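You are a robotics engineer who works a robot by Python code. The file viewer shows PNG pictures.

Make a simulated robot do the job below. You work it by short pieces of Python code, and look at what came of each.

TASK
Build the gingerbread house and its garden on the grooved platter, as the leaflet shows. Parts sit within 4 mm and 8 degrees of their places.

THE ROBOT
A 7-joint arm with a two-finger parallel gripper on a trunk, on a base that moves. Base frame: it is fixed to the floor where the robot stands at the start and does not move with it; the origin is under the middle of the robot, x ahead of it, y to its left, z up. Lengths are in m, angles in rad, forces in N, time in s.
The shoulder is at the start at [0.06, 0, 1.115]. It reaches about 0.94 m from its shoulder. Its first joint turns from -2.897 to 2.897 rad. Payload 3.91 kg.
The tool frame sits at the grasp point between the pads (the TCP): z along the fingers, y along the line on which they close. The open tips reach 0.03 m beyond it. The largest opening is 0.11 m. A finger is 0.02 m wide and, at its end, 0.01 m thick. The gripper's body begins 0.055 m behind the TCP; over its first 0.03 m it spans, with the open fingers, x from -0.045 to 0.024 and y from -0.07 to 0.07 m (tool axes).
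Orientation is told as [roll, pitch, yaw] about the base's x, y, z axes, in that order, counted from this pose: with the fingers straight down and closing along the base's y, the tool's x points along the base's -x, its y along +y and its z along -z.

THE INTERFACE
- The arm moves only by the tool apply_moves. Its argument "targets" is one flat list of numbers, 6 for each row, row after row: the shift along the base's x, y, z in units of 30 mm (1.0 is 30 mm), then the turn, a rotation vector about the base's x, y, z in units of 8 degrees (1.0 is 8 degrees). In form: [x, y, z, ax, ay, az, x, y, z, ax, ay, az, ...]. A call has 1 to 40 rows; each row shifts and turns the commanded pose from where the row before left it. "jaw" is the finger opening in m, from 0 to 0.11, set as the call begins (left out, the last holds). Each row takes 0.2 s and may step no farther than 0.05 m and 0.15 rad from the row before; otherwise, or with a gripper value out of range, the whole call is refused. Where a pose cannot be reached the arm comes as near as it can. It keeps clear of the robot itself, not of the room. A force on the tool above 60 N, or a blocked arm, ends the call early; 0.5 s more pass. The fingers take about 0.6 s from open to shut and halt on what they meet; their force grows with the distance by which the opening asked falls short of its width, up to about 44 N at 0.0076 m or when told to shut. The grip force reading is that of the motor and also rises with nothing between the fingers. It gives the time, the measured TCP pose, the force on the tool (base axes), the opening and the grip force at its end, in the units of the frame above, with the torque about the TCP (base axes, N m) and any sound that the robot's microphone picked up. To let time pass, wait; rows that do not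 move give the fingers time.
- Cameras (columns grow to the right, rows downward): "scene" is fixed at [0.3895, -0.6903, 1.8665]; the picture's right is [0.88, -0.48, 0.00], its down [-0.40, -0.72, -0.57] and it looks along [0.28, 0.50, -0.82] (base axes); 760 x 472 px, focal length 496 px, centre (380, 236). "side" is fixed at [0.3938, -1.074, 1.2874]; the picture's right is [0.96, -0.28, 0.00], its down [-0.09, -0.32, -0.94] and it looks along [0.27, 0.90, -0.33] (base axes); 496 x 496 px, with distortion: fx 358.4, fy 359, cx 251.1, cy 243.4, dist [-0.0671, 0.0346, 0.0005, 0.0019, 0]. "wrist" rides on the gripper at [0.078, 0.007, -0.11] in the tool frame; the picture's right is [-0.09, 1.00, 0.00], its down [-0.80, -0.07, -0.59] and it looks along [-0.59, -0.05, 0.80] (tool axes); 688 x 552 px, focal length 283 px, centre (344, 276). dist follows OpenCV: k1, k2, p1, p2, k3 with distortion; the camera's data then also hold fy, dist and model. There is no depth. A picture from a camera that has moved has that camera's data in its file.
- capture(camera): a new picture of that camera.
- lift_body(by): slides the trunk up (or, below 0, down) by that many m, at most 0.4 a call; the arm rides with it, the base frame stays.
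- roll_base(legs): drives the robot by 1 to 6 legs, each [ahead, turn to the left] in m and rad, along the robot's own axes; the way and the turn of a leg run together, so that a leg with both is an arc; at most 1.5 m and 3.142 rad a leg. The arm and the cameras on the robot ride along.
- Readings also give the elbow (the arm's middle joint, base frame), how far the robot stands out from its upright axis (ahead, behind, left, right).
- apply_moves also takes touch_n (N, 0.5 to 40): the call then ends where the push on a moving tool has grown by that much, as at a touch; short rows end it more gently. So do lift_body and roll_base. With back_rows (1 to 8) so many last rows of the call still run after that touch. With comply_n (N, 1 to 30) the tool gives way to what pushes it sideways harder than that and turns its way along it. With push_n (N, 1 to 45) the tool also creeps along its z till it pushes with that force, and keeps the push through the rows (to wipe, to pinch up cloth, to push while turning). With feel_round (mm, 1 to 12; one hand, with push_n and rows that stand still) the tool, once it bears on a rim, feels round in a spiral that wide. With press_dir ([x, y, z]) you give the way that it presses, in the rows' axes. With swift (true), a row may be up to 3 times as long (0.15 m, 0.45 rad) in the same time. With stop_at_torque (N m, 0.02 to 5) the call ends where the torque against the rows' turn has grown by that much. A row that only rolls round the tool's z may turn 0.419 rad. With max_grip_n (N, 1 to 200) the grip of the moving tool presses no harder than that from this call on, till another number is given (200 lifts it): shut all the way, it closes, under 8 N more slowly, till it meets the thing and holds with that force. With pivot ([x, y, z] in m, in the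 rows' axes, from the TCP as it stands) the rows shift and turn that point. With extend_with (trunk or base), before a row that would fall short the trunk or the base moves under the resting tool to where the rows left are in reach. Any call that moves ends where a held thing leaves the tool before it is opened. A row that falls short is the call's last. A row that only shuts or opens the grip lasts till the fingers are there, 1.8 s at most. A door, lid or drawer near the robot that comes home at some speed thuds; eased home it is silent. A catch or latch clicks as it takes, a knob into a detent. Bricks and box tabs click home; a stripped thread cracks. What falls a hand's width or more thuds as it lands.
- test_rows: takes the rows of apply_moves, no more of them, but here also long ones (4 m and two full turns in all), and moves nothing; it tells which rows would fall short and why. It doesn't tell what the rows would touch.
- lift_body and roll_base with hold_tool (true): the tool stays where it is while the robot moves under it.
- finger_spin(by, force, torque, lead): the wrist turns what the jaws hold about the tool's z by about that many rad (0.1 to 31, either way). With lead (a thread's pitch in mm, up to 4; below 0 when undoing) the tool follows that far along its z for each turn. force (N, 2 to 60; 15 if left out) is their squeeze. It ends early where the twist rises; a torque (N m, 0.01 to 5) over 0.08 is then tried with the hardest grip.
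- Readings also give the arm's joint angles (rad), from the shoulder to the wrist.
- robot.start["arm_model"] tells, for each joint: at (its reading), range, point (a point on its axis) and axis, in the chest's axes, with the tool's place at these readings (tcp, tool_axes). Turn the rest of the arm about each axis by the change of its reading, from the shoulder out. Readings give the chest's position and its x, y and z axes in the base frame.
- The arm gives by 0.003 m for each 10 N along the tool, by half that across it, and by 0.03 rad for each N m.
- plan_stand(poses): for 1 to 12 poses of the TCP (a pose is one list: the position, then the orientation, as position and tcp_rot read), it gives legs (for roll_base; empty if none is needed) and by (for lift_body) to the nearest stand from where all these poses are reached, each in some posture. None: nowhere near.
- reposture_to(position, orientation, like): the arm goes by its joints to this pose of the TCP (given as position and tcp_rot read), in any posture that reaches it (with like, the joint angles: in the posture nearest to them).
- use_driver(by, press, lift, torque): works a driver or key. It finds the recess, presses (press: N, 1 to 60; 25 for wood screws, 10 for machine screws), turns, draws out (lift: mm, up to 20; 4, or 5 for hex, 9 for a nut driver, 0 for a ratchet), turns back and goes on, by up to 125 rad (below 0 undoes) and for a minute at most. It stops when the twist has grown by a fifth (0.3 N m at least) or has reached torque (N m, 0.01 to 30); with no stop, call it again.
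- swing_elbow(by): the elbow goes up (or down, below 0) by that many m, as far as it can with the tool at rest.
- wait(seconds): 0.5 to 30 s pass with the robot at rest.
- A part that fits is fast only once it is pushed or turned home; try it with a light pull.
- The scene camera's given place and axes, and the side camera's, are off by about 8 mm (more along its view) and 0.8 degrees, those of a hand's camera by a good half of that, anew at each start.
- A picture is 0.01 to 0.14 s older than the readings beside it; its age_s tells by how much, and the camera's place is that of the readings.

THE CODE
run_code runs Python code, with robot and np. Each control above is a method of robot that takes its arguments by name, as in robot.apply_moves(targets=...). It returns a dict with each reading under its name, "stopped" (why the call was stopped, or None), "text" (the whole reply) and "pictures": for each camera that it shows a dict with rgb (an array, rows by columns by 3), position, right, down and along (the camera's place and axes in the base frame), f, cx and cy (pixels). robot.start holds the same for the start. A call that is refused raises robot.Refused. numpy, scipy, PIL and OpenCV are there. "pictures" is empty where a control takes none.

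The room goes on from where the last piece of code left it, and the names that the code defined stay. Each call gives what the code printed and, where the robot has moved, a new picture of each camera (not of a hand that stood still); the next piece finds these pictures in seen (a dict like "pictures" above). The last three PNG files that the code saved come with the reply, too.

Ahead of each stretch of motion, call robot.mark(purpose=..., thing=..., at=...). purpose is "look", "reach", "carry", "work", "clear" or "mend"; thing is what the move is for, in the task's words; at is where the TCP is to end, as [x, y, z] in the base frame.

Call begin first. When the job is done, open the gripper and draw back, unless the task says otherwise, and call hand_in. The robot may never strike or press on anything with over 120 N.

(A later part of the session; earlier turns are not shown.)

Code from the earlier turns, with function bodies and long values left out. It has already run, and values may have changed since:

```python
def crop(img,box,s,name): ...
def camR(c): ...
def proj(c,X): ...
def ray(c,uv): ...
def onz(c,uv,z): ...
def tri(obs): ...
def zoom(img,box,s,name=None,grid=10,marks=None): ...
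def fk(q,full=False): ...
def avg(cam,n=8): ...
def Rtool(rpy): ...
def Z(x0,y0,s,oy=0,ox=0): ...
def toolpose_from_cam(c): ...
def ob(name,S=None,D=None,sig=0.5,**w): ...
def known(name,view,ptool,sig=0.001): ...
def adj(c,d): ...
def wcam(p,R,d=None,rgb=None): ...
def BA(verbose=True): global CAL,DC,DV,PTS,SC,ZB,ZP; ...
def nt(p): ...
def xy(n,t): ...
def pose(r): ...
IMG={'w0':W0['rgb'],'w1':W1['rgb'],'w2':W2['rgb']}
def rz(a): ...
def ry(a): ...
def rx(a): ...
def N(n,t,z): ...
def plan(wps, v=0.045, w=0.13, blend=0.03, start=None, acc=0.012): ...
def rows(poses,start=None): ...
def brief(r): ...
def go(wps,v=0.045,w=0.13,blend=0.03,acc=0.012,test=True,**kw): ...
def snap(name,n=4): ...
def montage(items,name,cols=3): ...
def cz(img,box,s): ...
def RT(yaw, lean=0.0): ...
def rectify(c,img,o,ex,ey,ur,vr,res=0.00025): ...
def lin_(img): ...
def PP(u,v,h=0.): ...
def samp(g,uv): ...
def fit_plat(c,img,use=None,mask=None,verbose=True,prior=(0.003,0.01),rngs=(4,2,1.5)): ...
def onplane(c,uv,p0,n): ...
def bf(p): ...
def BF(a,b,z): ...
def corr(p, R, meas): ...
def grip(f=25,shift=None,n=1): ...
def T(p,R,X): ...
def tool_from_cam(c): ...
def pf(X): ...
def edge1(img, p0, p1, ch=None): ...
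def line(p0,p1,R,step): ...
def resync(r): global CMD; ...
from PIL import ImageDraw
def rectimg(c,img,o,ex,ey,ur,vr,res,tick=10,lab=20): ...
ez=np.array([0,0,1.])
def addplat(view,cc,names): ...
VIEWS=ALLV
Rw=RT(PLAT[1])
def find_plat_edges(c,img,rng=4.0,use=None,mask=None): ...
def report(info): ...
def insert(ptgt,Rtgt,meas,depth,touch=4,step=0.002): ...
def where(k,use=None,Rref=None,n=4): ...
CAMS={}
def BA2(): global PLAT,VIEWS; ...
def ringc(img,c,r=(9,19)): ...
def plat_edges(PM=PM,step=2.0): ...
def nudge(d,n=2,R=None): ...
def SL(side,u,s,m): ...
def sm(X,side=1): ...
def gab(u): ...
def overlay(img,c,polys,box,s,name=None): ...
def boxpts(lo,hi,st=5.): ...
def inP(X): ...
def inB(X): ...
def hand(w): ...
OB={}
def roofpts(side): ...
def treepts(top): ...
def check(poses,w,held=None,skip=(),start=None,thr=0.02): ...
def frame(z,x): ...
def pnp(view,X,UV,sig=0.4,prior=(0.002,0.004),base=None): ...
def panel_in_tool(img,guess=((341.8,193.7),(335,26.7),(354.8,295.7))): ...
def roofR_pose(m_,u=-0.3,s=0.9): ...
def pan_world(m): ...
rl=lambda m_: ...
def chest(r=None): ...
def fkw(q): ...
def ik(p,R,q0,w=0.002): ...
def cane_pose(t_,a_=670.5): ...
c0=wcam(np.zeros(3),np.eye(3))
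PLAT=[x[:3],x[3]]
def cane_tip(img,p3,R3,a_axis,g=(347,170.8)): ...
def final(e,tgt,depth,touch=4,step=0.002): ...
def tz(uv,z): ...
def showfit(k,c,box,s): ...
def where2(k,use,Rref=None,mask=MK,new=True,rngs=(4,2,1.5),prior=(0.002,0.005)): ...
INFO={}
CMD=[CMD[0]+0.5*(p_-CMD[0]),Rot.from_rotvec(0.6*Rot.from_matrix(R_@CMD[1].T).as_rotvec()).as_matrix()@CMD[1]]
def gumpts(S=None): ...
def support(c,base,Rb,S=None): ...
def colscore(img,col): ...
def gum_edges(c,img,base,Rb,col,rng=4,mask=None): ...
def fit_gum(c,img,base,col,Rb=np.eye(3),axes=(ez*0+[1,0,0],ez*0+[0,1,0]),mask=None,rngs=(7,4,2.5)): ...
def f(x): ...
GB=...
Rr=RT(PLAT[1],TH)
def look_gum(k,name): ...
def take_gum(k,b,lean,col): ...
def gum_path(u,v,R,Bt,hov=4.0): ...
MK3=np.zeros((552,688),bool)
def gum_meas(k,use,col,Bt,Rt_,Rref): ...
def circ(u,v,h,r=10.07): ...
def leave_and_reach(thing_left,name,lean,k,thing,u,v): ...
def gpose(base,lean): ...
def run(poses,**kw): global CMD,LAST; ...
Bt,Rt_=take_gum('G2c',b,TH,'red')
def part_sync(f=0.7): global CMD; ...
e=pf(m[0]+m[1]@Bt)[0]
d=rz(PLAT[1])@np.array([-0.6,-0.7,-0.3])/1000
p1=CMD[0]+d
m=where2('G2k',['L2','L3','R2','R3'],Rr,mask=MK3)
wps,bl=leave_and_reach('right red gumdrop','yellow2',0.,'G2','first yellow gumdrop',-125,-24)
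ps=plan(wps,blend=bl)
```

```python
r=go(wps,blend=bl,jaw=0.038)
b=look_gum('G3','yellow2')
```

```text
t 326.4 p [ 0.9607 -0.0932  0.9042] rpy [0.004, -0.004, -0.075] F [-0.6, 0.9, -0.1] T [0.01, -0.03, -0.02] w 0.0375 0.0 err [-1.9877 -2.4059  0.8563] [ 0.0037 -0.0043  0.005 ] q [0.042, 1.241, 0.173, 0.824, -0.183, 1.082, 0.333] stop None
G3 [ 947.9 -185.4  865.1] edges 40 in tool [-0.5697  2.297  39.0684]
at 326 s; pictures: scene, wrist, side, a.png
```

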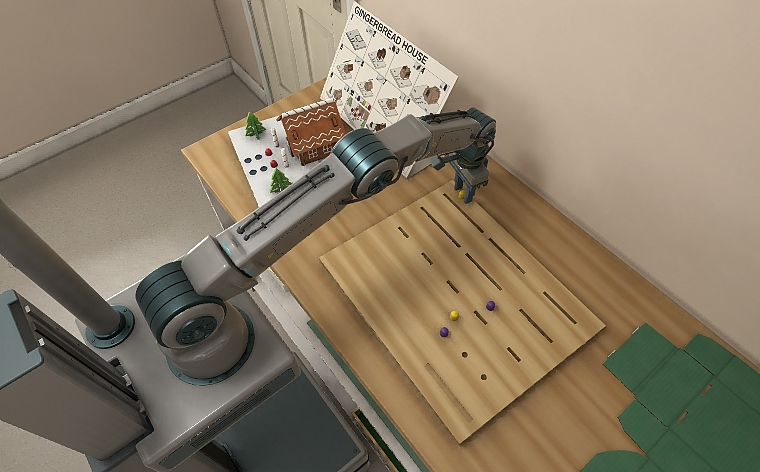

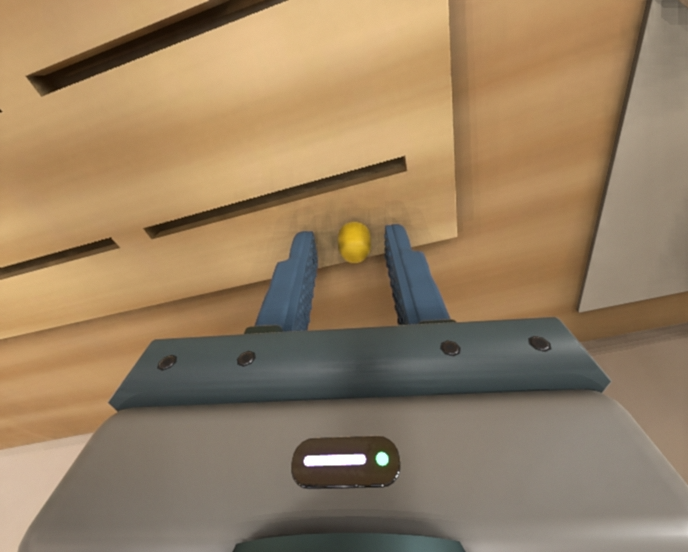

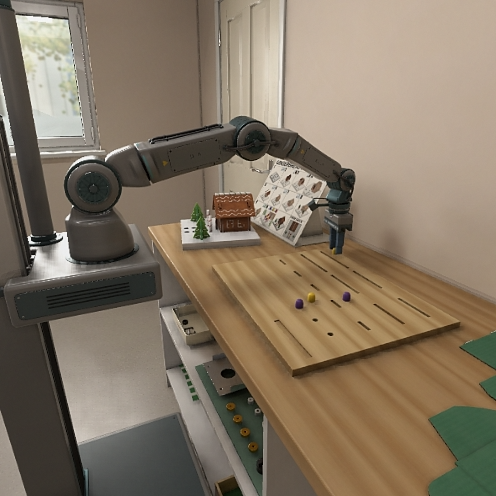

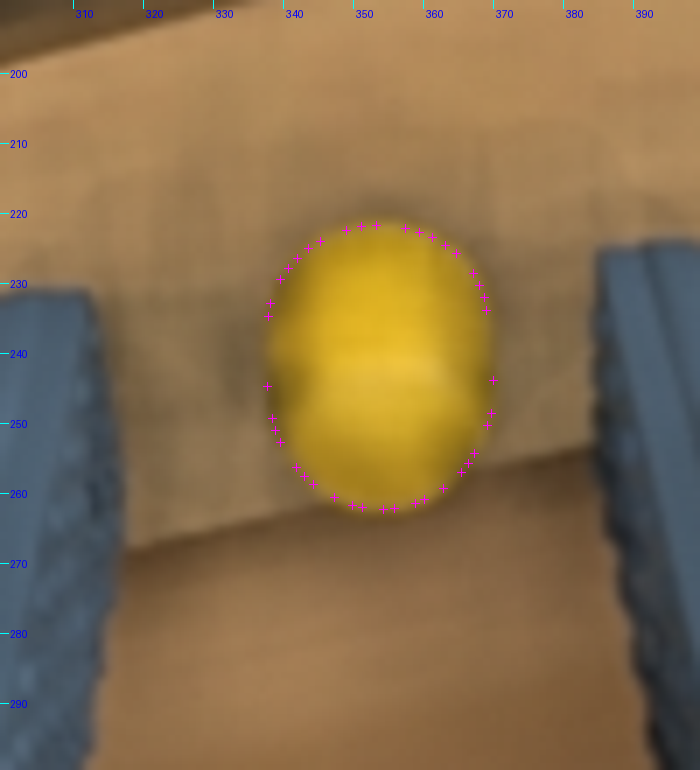

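```python
Bt,Rt_=take_gum('G3c',b,0.,'yellow')
```

```text
shift [ 0.9077  2.3919 -3.8563]
t 327.9 p [ 0.9612 -0.0911  0.9008] rpy [0.002, -0.003, -0.075] F [-0.3, -0.1, -0.7] T [0.02, 0.0, 0.01] w 0.0181 6.0 err [-2.3954 -2.6978  1.3127] [ 0.0018 -0.0031  0.005 ] q [0.037, 1.255, 0.171, 0.808, -0.183, 1.084, 0.335] stop None
   ['mean force: [-0.38, -0.02, 0.03]']
G3c [ 949.2 -185.9  865.1] edges 26 in tool [-1.6246 -0.0444 35.6613] lowest corner over board 5.626521866465284
at 328 s; pictures: scene, wrist, side, a.png
```

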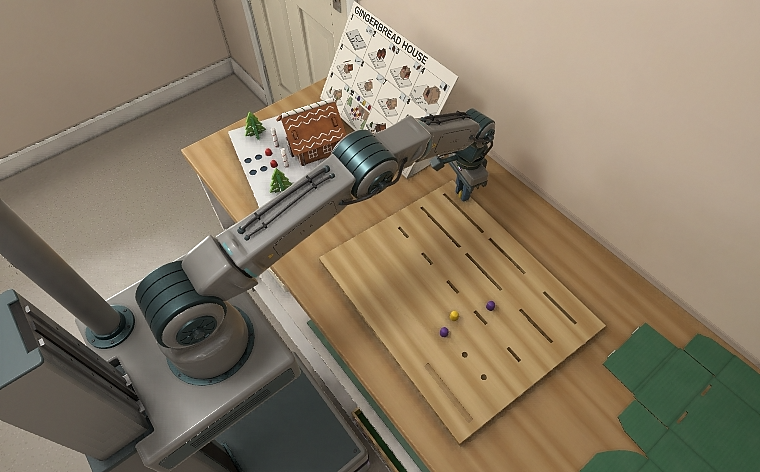

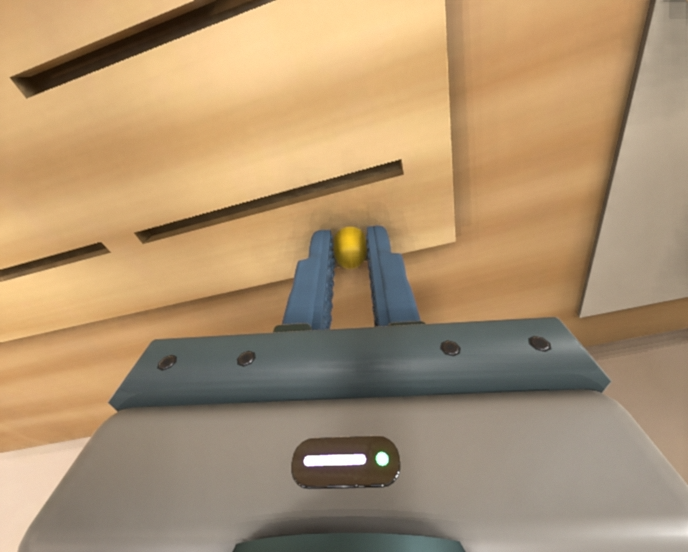

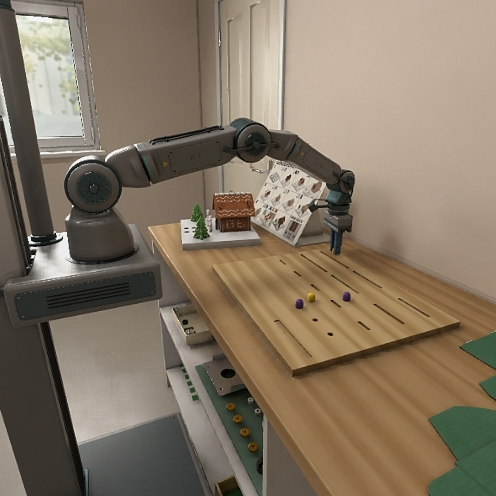

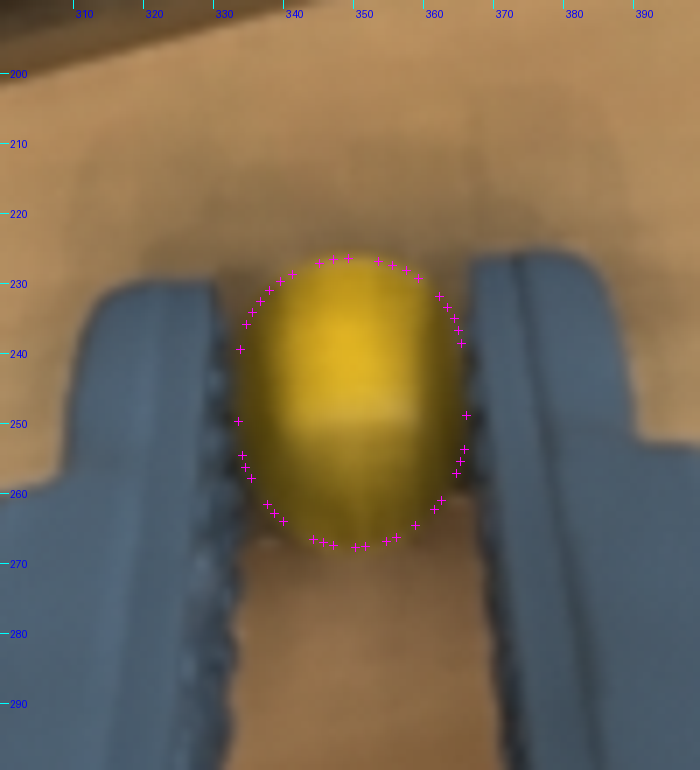

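```python
def carry_gum(name,u,v,R,Bt,Rt_,thing):
    part_sync(0.5)
    heldG=(gumpts()[::3]@Rt_.T+Bt)*1000
    wps,bl,pt=gum_path(u,v,R,Bt,hov=5)
    ps=plan(wps,blend=bl);print(len(ps));check(ps,18,held=heldG,skip=[name,'board','platter'],thr=0.03)
    return wps,bl,pt,thing
def gum_where(k,use,Bt,R,u,v):
    m=where2(k,use,R,mask=MK3);e=pf(m[0]+m[1]@Bt)[0];print('base',e,'reading',pf(VIEWS[k][0]+VIEWS[k][1]@Bt)[0])
    im=overlay(IMG[k],CAMS[k],[circ(u,v,0)],(305,200,395,280),10)
    dr=ImageDraw.Draw(im)
    for x,y in support(c0,Bt,Rt_)[1]:
        a=(x-305+.5)*10;b_=(y-200+.5)*10;dr.ellipse([a-1.5,b_-1.5,a+1.5,b_+1.5],fill=(255,0,255))
    im.save('b.png');return e
wps,bl,pt,thing=carry_gum('yellow2',-155,24,Rw,Bt,Rt_,'yellow gumdrop to the left middle recess')
robot.mark(purpose='carry',thing=thing,at=list(map(float,pt-[0,0,0.009])))
r=go(wps,blend=bl)
del OB['yellow2']
e=gum_where('G3h',['L1','L2','L3','R1','R2','R3'],Bt,Rw,-155,24)
zoom(IMG['G3h'],(200,90,500,300),4,'a.png',marks=INFO['G3h'][1])
```

```text
21
clearances <30mm: {'roofL': (np.float64(24.4), 'row 21/21', array([-57.,   3., -62.])), 'roofR': (np.float64(24.4), 'row 19/21', array([-57., -25., -62.])), 'rod': (np.float64(28.4), 'row 21/21', array([-57., -19., -94.])), 'g-125_24': (np.float64(11.8), 'row 21/21', array([-11.,   1.,  36.])), 'g-125_-24': (np.float64(27.5), 'row 21/21', array([-10., -19.,  30.]))}
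t 332.5 p [0.5502 0.3051 0.917 ] rpy [-0.001, 0.004, -0.084] F [0.5, -0.1, -0.2] T [0.01, -0.01, -0.01] w 0.0181 6.7 err [0.9533 2.8154 1.0378] [-0.0007  0.0041 -0.0039] q [-0.813, 0.932, 0.175, 1.466, -0.199, 0.764, 1.304] stop None
G3h n 92 ['L1', 'R1', 'R2'] mad 0.05 d [ 0.4011 -0.7264 -1.0626] bias -0.46 tool in platter [-155.4911   26.0198   40.6119] [-0.0025  0.0047 -0.0041]
base [-154.0254   25.8675    4.944 ] reading [-154.4176   26.8411    6.0316]
at 333 s; pictures: scene, wrist, side, b.png, a.png
```

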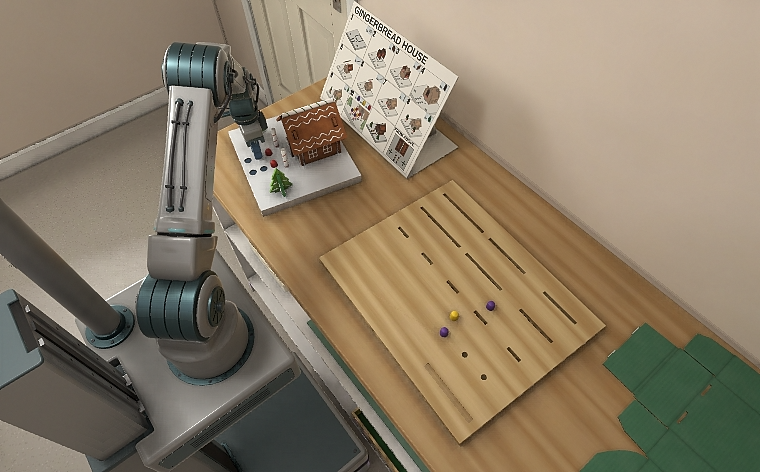

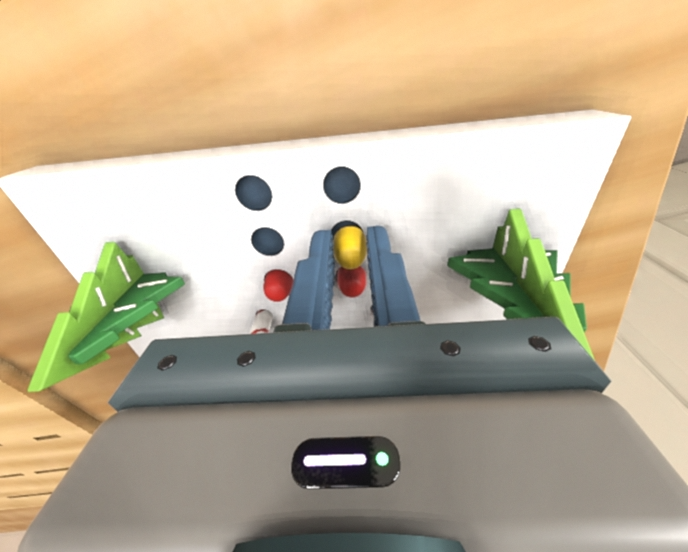

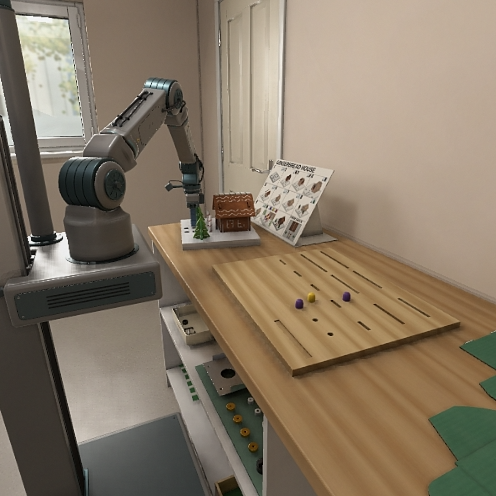

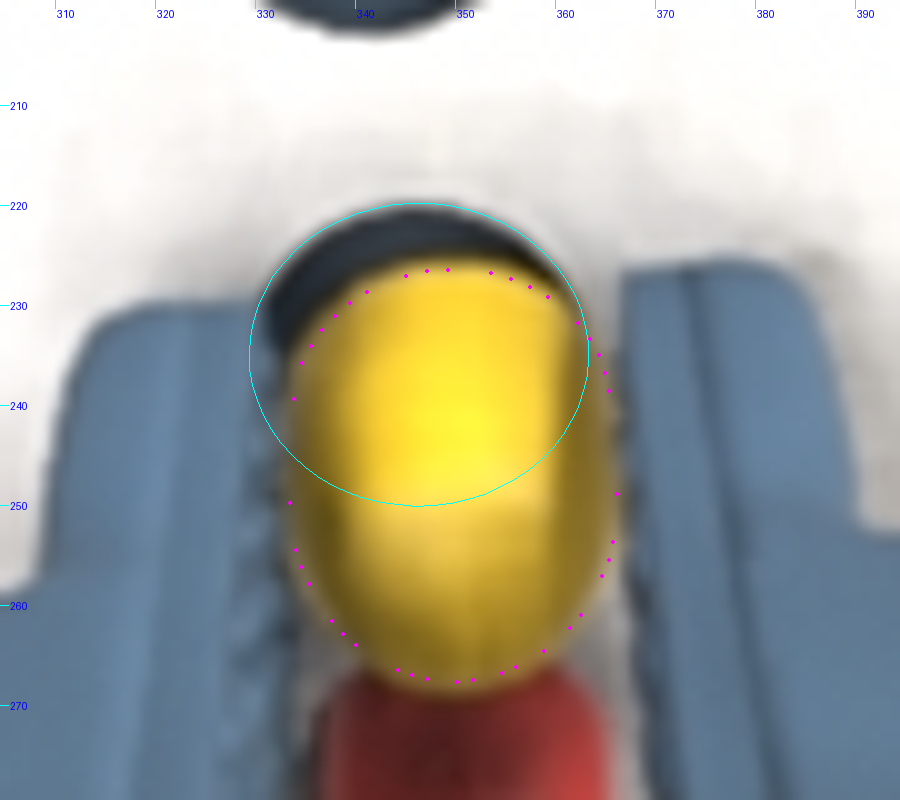

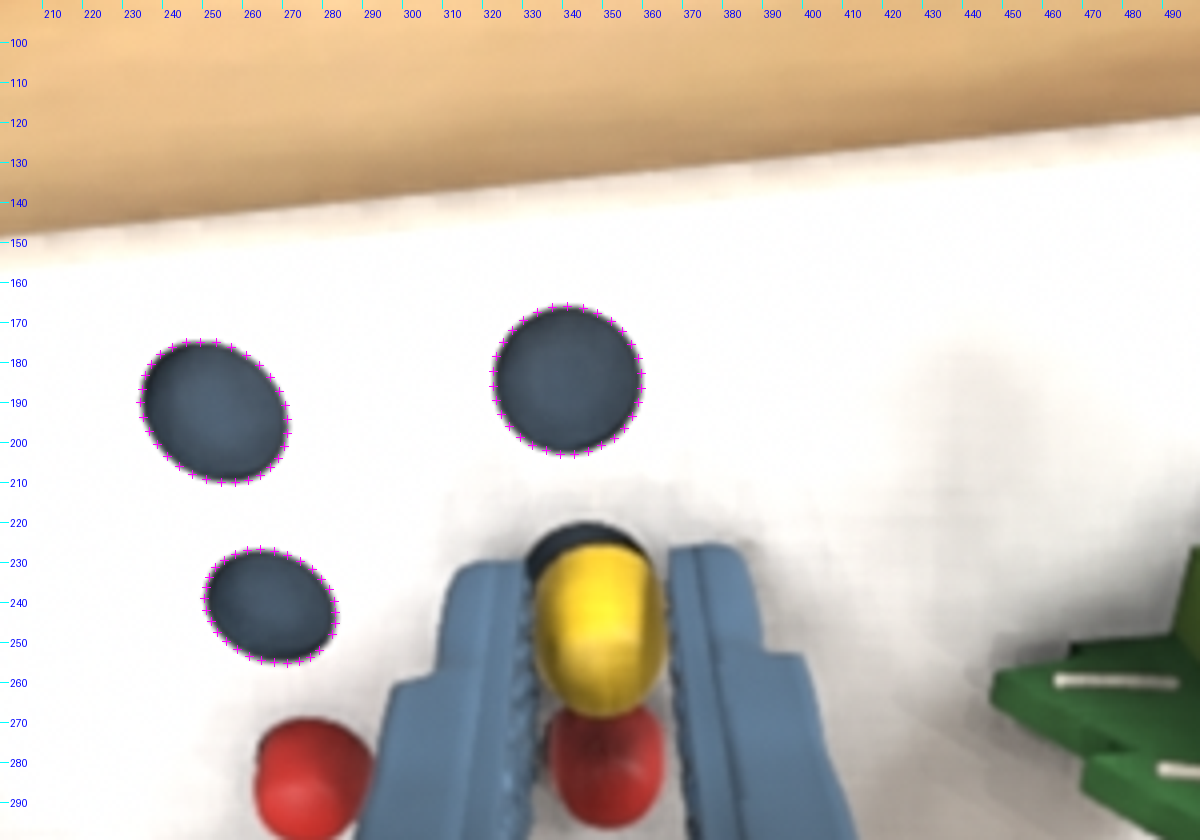

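```python
def seat_gum(k,use,Bt,R,u,v,e,du=0.1):
    if np.hypot(e[0]-u-du,e[1]-v)>1.0:
        r=nudge([0.9*(u+du-e[0]),0.9*(v-e[1]),min(0,3-e[2])],2)
        e=gum_where(k+'i',use,Bt,R,u,v)
        if np.hypot(e[0]-u-du,e[1]-v)>2.0: print('still off');return e
    r=final(e,(u+du,v),e[2]/1000+0.006,touch=3.5,step=0.0015)
    return gum_where(k+'j',use,Bt,R,u,v)
e=seat_gum('G3',['L1','R1','R2'],Bt,Rw,-155,24,e)
```

```text
t 333.2 p [0.5501 0.3027 0.9151] rpy [-0.001, 0.002, -0.084] F [0.2, 0.0, -0.8] T [-0.04, 0.0, -0.04] w 0.0181 6.4 err [1.7721 2.0279 1.0817] [-0.0008  0.0021 -0.0039] q [-0.815, 0.929, 0.173, 1.48, -0.201, 0.75, 1.306] stop None
G3i n 89 ['L1', 'R1', 'R2'] mad 0.06 d [-0.8764 -0.3905 -1.0336] bias -0.42 tool in platter [-156.897    23.7648   38.6017] [-0.003   0.0045 -0.0045]
base [-155.424    23.5934    2.9342] reading [-154.2543   24.4405    4.1346]
t 335.0 p [0.5488 0.302  0.9053] rpy [-0.001, -0.001, -0.085] F [0.3, -1.2, 3.1] T [0.0, -0.03, 0.0] w 0.0181 6.7 err [-0.0827  0.9645  0.7159] [-0.0011 -0.0009 -0.0049] q [-0.819, 0.942, 0.168, 1.478, -0.202, 0.738, 1.309] stop None
G3j n 88 ['L1', 'R1', 'R2'] mad 0.05 d [ 0.6895 -0.4653  0.7142] bias -0.39 tool in platter [-156.5449   23.3646   30.5479] [-0.0011  0.0012 -0.0041]
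base [-154.9595   23.2723   -5.1151] reading [-155.3873   23.6368   -5.6605]
at 335 s; pictures: scene, wrist, side, b.png
```

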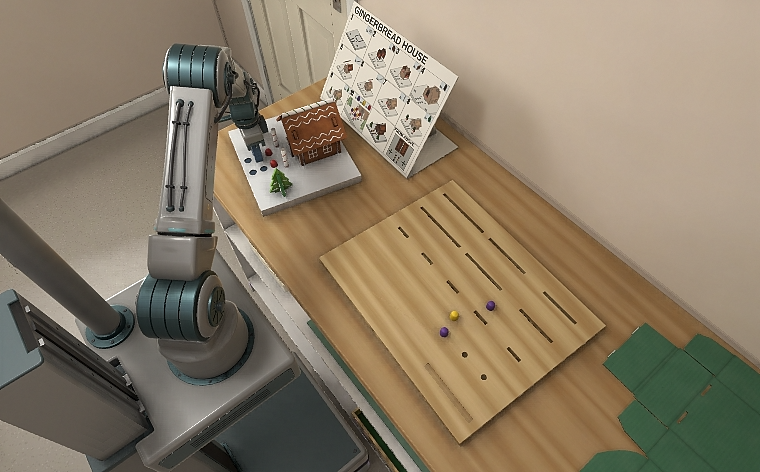

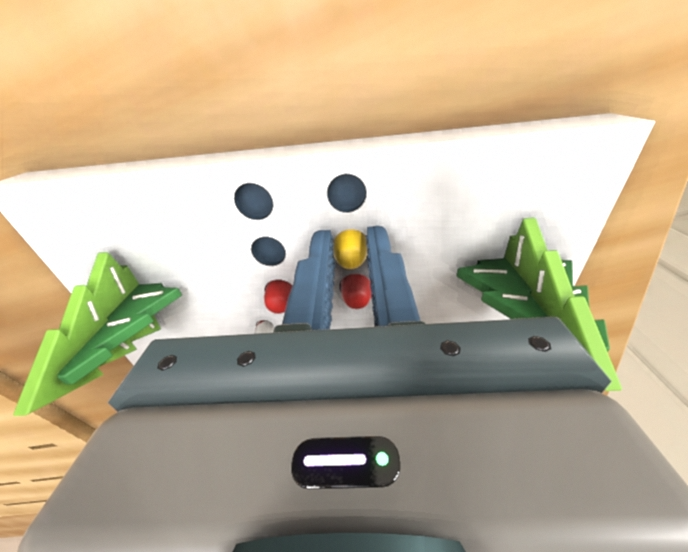

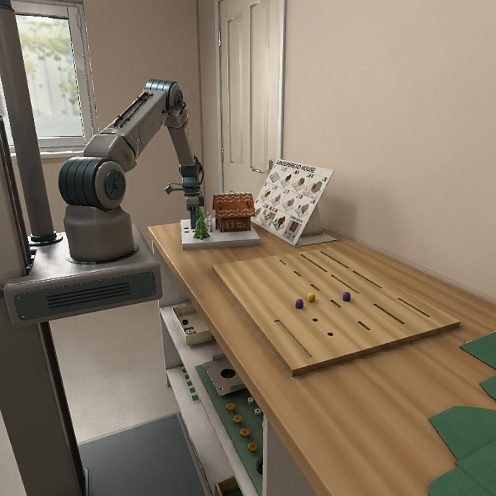

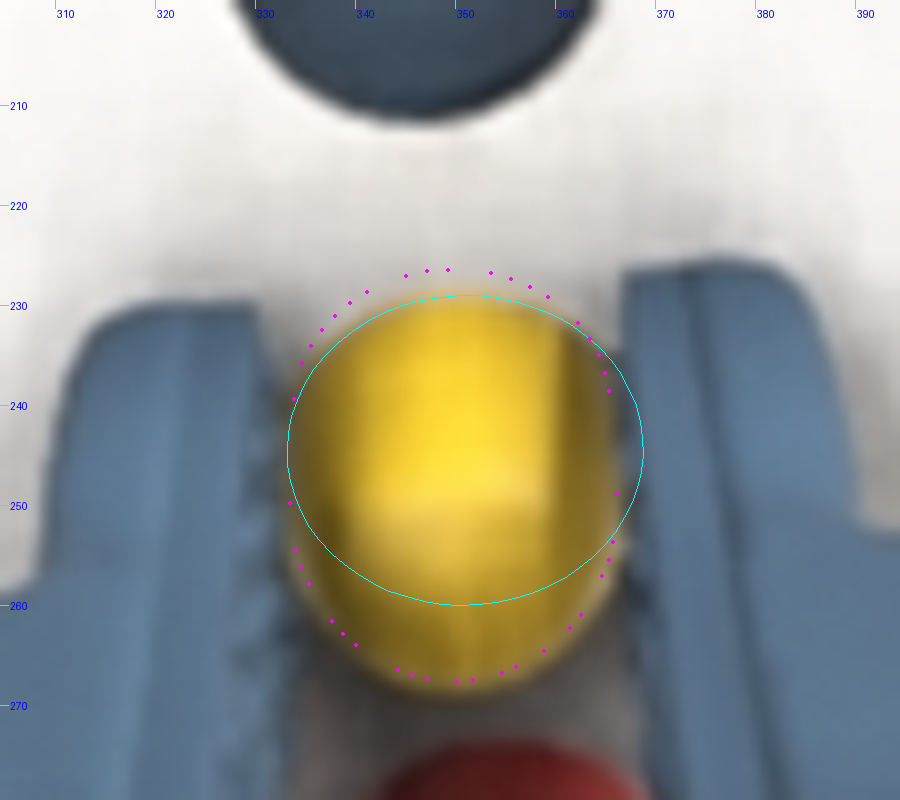

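```python
wps,bl=leave_and_reach('left yellow gumdrop','yellow1',0.,'G3','second yellow gumdrop',-155,24)
ps=plan(wps,blend=bl);check(ps,38,thr=0.025,skip=['platter'])
```

```text
t 335.8 p [0.5484 0.3019 0.9053] rpy [-0.001, -0.001, -0.085] F [0.6, -1.3, 3.2] T [-0.02, 0.01, -0.01] w 0.0316 0.1 err [-0.4827  0.8645  0.7159] [-0.0011 -0.0009 -0.0049] q [-0.819, 0.942, 0.168, 1.48, -0.202, 0.737, 1.307] stop None
   ['mean force: [0.49, -1.28, 3.07]']
23
clearances <25mm: {'roofL': (np.float64(24.6), 'row 2/23', array([-57.,   3., -62.])), 'board': (np.float64(8.4), 'row 23/23', array([-10., -26.,  30.])), 'yellow1': (np.float64(5.7), 'row 22/23', array([-6., 16., 30.])), 'purple1': (np.float64(19.3), 'row 22/23', array([ 10., -26.,  30.])), 'roofR': (np.float64(24.6), 'row 2/23', array([-57., -25., -84.])), 'g-125_24': (np.float64(17.4), 'row 1/23', array([-10.,  16.,  26.])), 'g-125_-24': (np.float64(20.6), 'row 1/23', array([-11., -32.,  10.])), 'g-155_24': (np.float64(5.7), 'row 1/23', array([-2., 16., 26.]))}
every row is in reach
clearances <25mm: {'roofL': (np.float64(24.6), 'row 2/23', array([-57.,   3., -62.])), 'board': (np.float64(8.4), 'row 23/23', array([10., 19., 30.])), 'yellow1': (np.float64(8.6), 'row 22/23', array([  6., -19.,  30.])), 'purple1': (np.float64(18.7), 'row 22/23', array([ 10., -29.,  30.])), 'roofR': (np.float64(24.6), 'row 2/23', array([-57., -25., -84.])), 'g-125_24': (np.float64(19.2), 'row 1/23', array([-10.,  19.,  26.])), 'g-125_-24': (np.float64(19.2), 'row 1/23', array([-10., -29.,  26.])), 'g-155_24': (np.float64(8.7), 'row 1/23', array([-2., 19., 26.]))}
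at 336 s; pictures: scene, wrist, side, b.png
```

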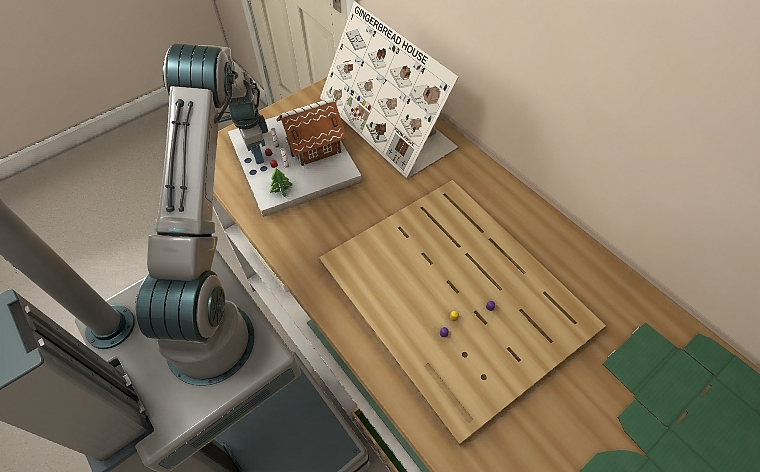

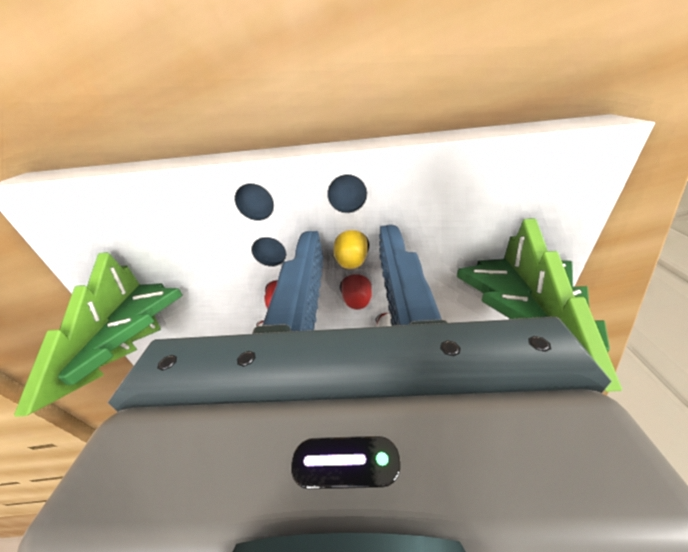

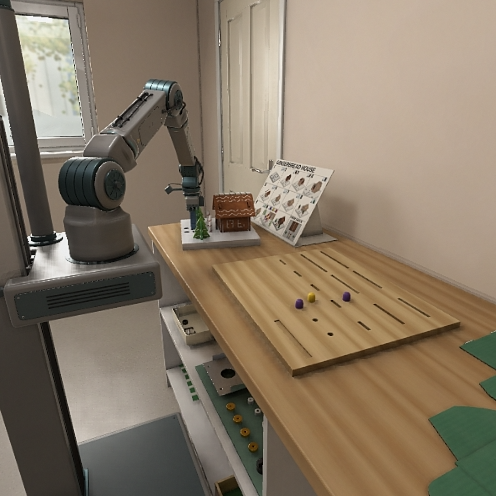

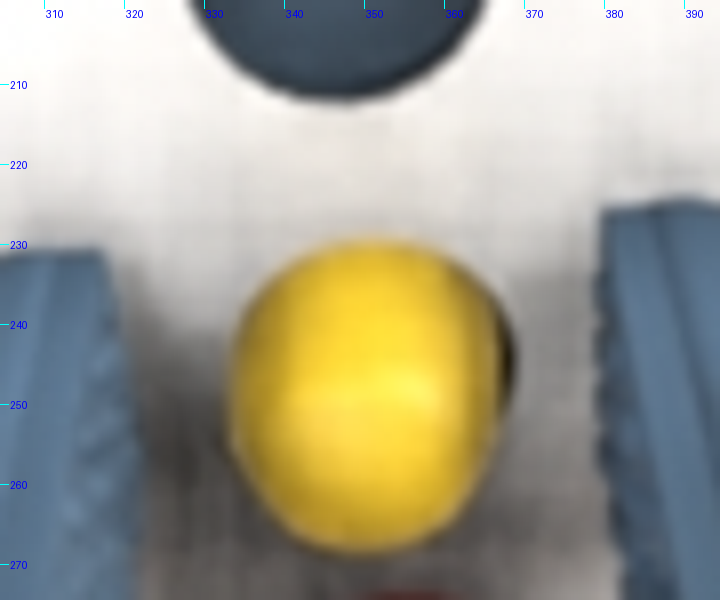

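```python
def gpose(base,lean):
    R=RT(PLAT[1],lean)
    return base+ez*0.0062-R@np.array([0,0,0.030]),R
r=go(wps,blend=bl,jaw=0.038)
b=look_gum('G4','yellow1')
if np.linalg.norm(b-BF(*GB['yellow1'],ZB*1000))<0.004:
    Bt,Rt_=take_gum('G4c',b,0.,'yellow')
```

```text
t 340.9 p [ 0.7505 -0.3624  0.9006] rpy [-0.001, -0.001, -0.085] F [0.0, -0.3, 0.1] T [0.0, 0.02, -0.03] w 0.0377 0.1 err [ 2.8534  1.6866 -2.7437] [-0.0011 -0.0009 -0.005 ] q [0.548, 0.792, 0.131, 1.85, -0.19, 0.511, -0.051] stop None
G4 [ 709.1 -436.5  865.1] edges 40 in tool [ 1.6488 -1.9474 35.4567]
shift [-1.7759 -1.8387  0.7437]
t 342.6 p [ 0.7479 -0.3638  0.9025] rpy [-0.001, -0.001, -0.085] F [-0.3, -0.2, -0.1] T [0.0, -0.04, 0.0] w 0.0175 11.9 err [ 2.0293  2.1253 -1.5873] [-0.0011 -0.0009 -0.005 ] q [0.553, 0.787, 0.131, 1.855, -0.19, 0.511, -0.056] stop None
   ['mean force: [0.05, 0.01, -0.01]']
G4c [ 709.5 -436.4  865.1] edges 25 in tool [-1.2839 -0.2197 37.3579] lowest corner over board 7.346356823513145
at 343 s; pictures: scene, wrist, side, a.png
```

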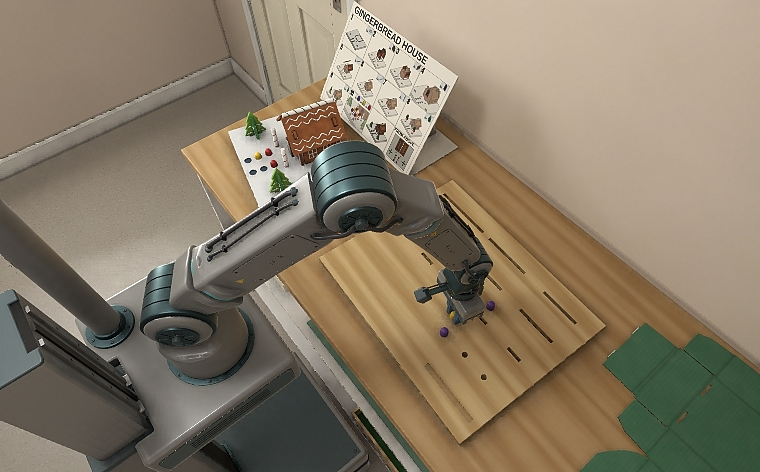

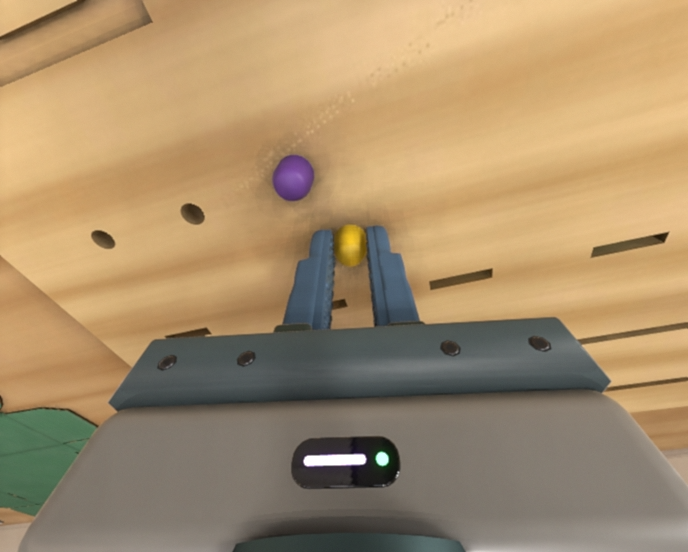

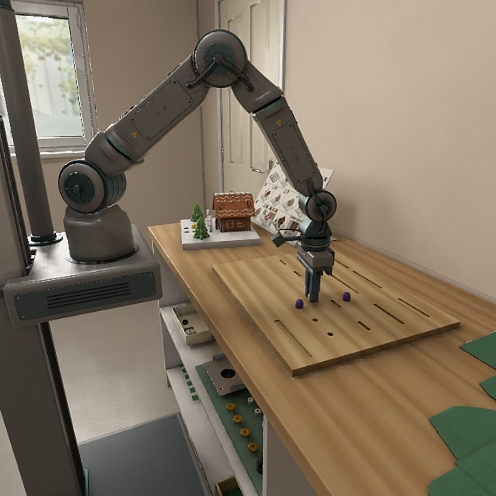

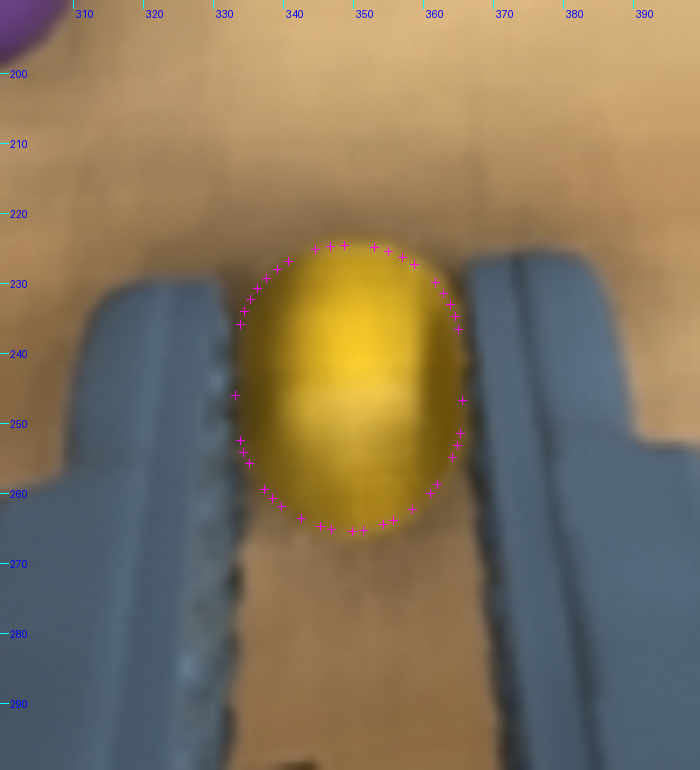

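```python
wps,bl,pt,thing=carry_gum('yellow1',-155,-24,Rw,Bt,Rt_,'yellow gumdrop to the right middle recess')
robot.mark(purpose='carry',thing=thing,at=list(map(float,pt-[0,0,0.009])))
r=go(wps,blend=bl)
del OB['yellow1']
e=gum_where('G4h',['L1','R1','R2'],Bt,Rw,-155,-24)
zoom(IMG['G4h'],(200,90,500,300),4,'a.png',marks=INFO['G4h'][1])
```

```text
22
clearances <30mm: {'roofL': (np.float64(24.0), 'row 21/22', array([-57.,  25., -67.])), 'purple1': (np.float64(19.6), 'row 1/22', array([ 10., -19.,  26.])), 'roofR': (np.float64(24.0), 'row 22/22', array([-57.,  19., -84.])), 'rod': (np.float64(28.0), 'row 21/22', array([-57.,  25., -73.])), 'g-125_24': (np.float64(27.3), 'row 22/22', array([-10.,  19.,  30.])), 'g-125_-24': (np.float64(11.8), 'row 22/22', array([-10.,   1.,  37.])), 'g-155_24': (np.float64(20.4), 'row 22/22', array([-2., 19., 30.]))}
t 347.5 p [0.5456 0.2542 0.9173] rpy [-0.001, -0.001, -0.085] F [1.0, -0.5, 1.0] T [0.0, -0.02, -0.01] w 0.0174 11.5 err [-0.1665 -0.3855 -0.3588] [-0.0011 -0.0009 -0.0049] q [-0.773, 0.84, 0.168, 1.669, -0.206, 0.651, 1.29] stop None
G4h n 62 ['L1', 'R1'] mad 0.05 d [-0.5889 -0.0596 -0.4037] bias -0.33 tool in platter [-156.8891  -24.1199   41.6692] [-0.0003 -0.002  -0.004 ]
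base [-155.5322  -24.3519    4.314 ] reading [-155.0991  -24.4414    4.6428]
at 347 s; pictures: scene, wrist, side, b.png, a.png
```

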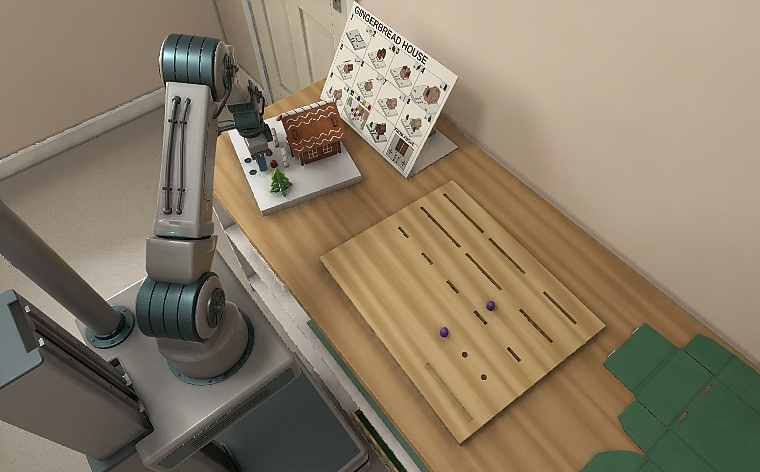

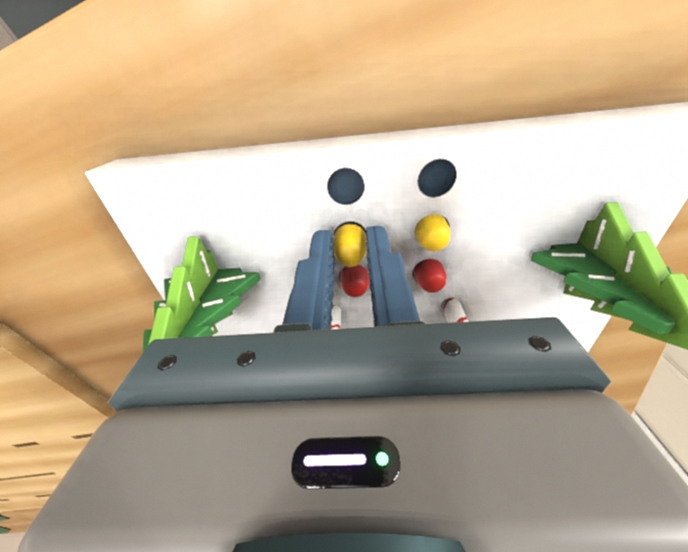

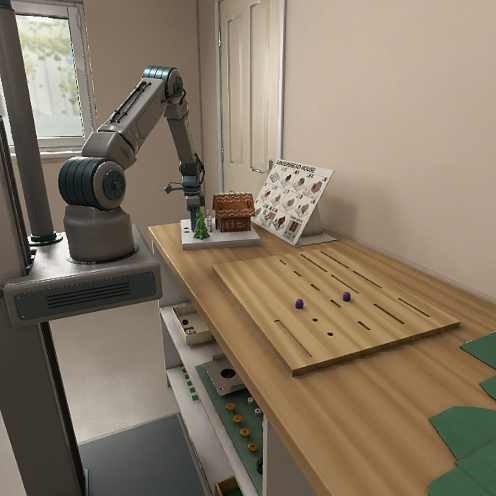

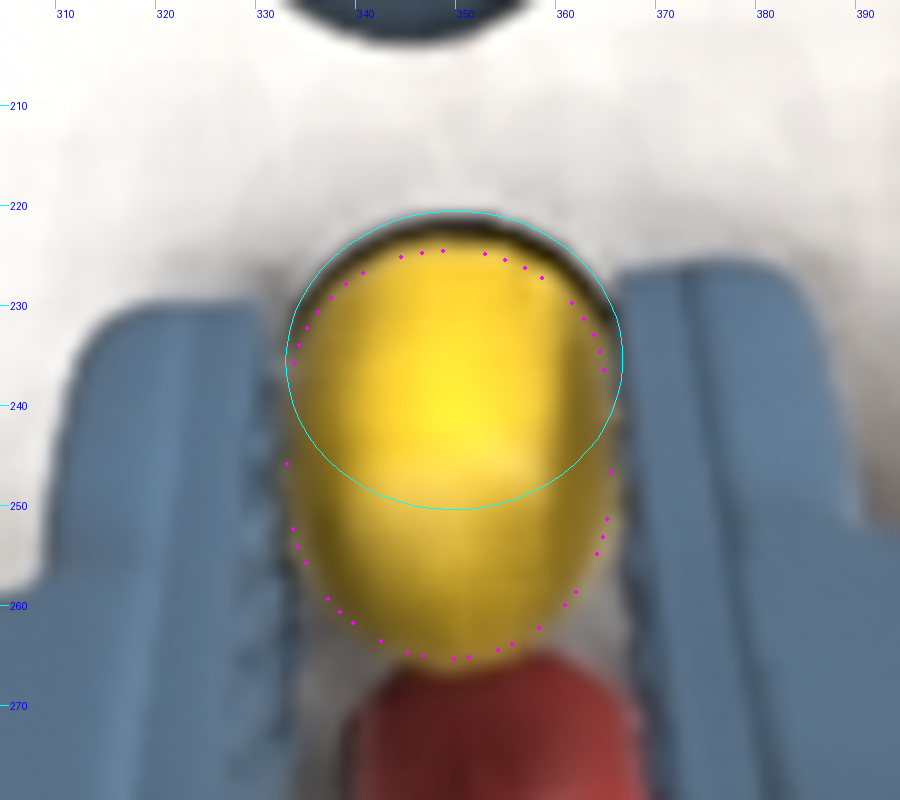

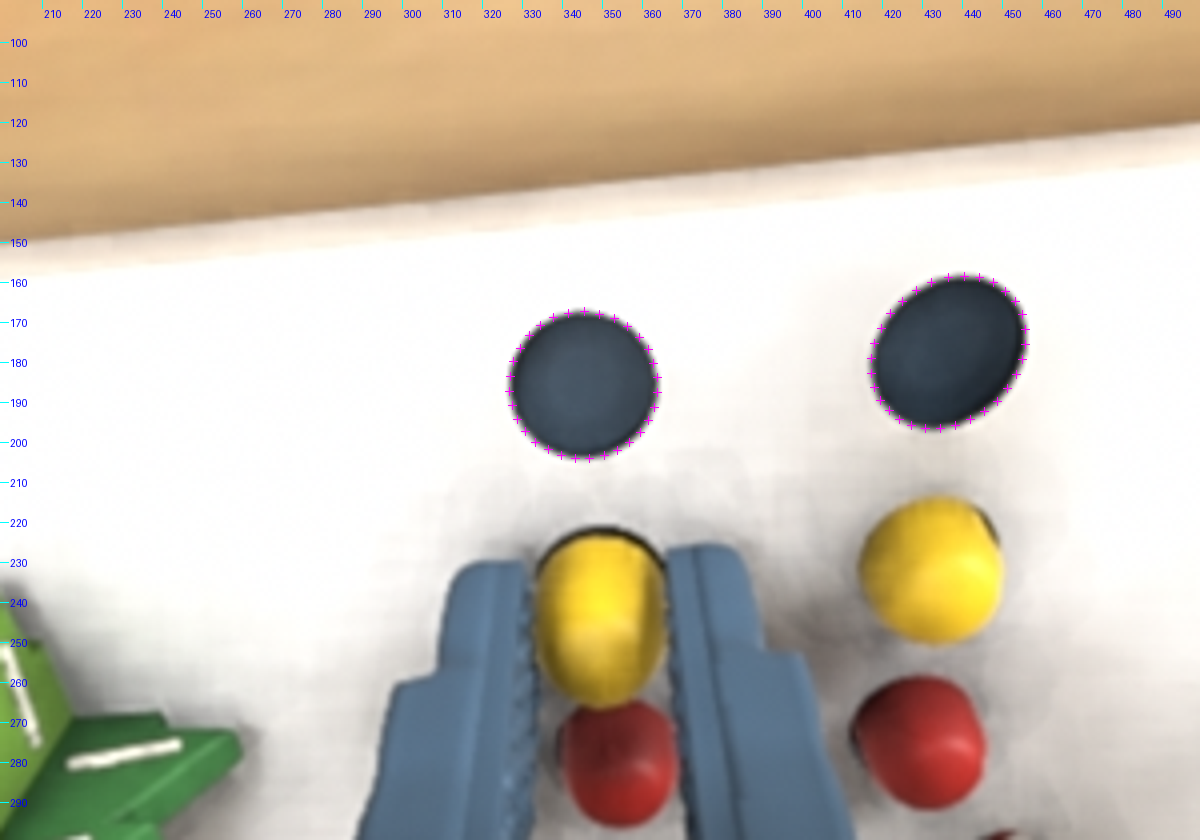

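```python
r=final(e,(-154.7,-24.1),e[2]/1000+0.006,touch=3.5,step=0.0015)
e=gum_where('G4j',['L1','R1'],Bt,Rw,-155,-24)
```

```text
t 349.5 p [0.5473 0.2549 0.9061] rpy [-0.001, -0.001, -0.085] F [0.0, 0.6, 0.0] T [0.0, 0.01, 0.01] w 0.0174 11.2 err [ 0.6839  0.1299 -0.7448] [-0.0011 -0.0009 -0.0049] q [-0.773, 0.862, 0.162, 1.66, -0.208, 0.637, 1.286] stop None
G4j n 62 ['L1', 'R1'] mad 0.05 d [-0.2259 -0.4537  0.6154] bias -0.33 tool in platter [-154.8583  -23.5771   31.4837] [-0.     -0.0019 -0.0035]
base [-153.5026  -23.7969   -5.8717] reading [-153.4604  -23.6079   -6.5572]
at 350 s; pictures: scene, wrist, side, b.png
```

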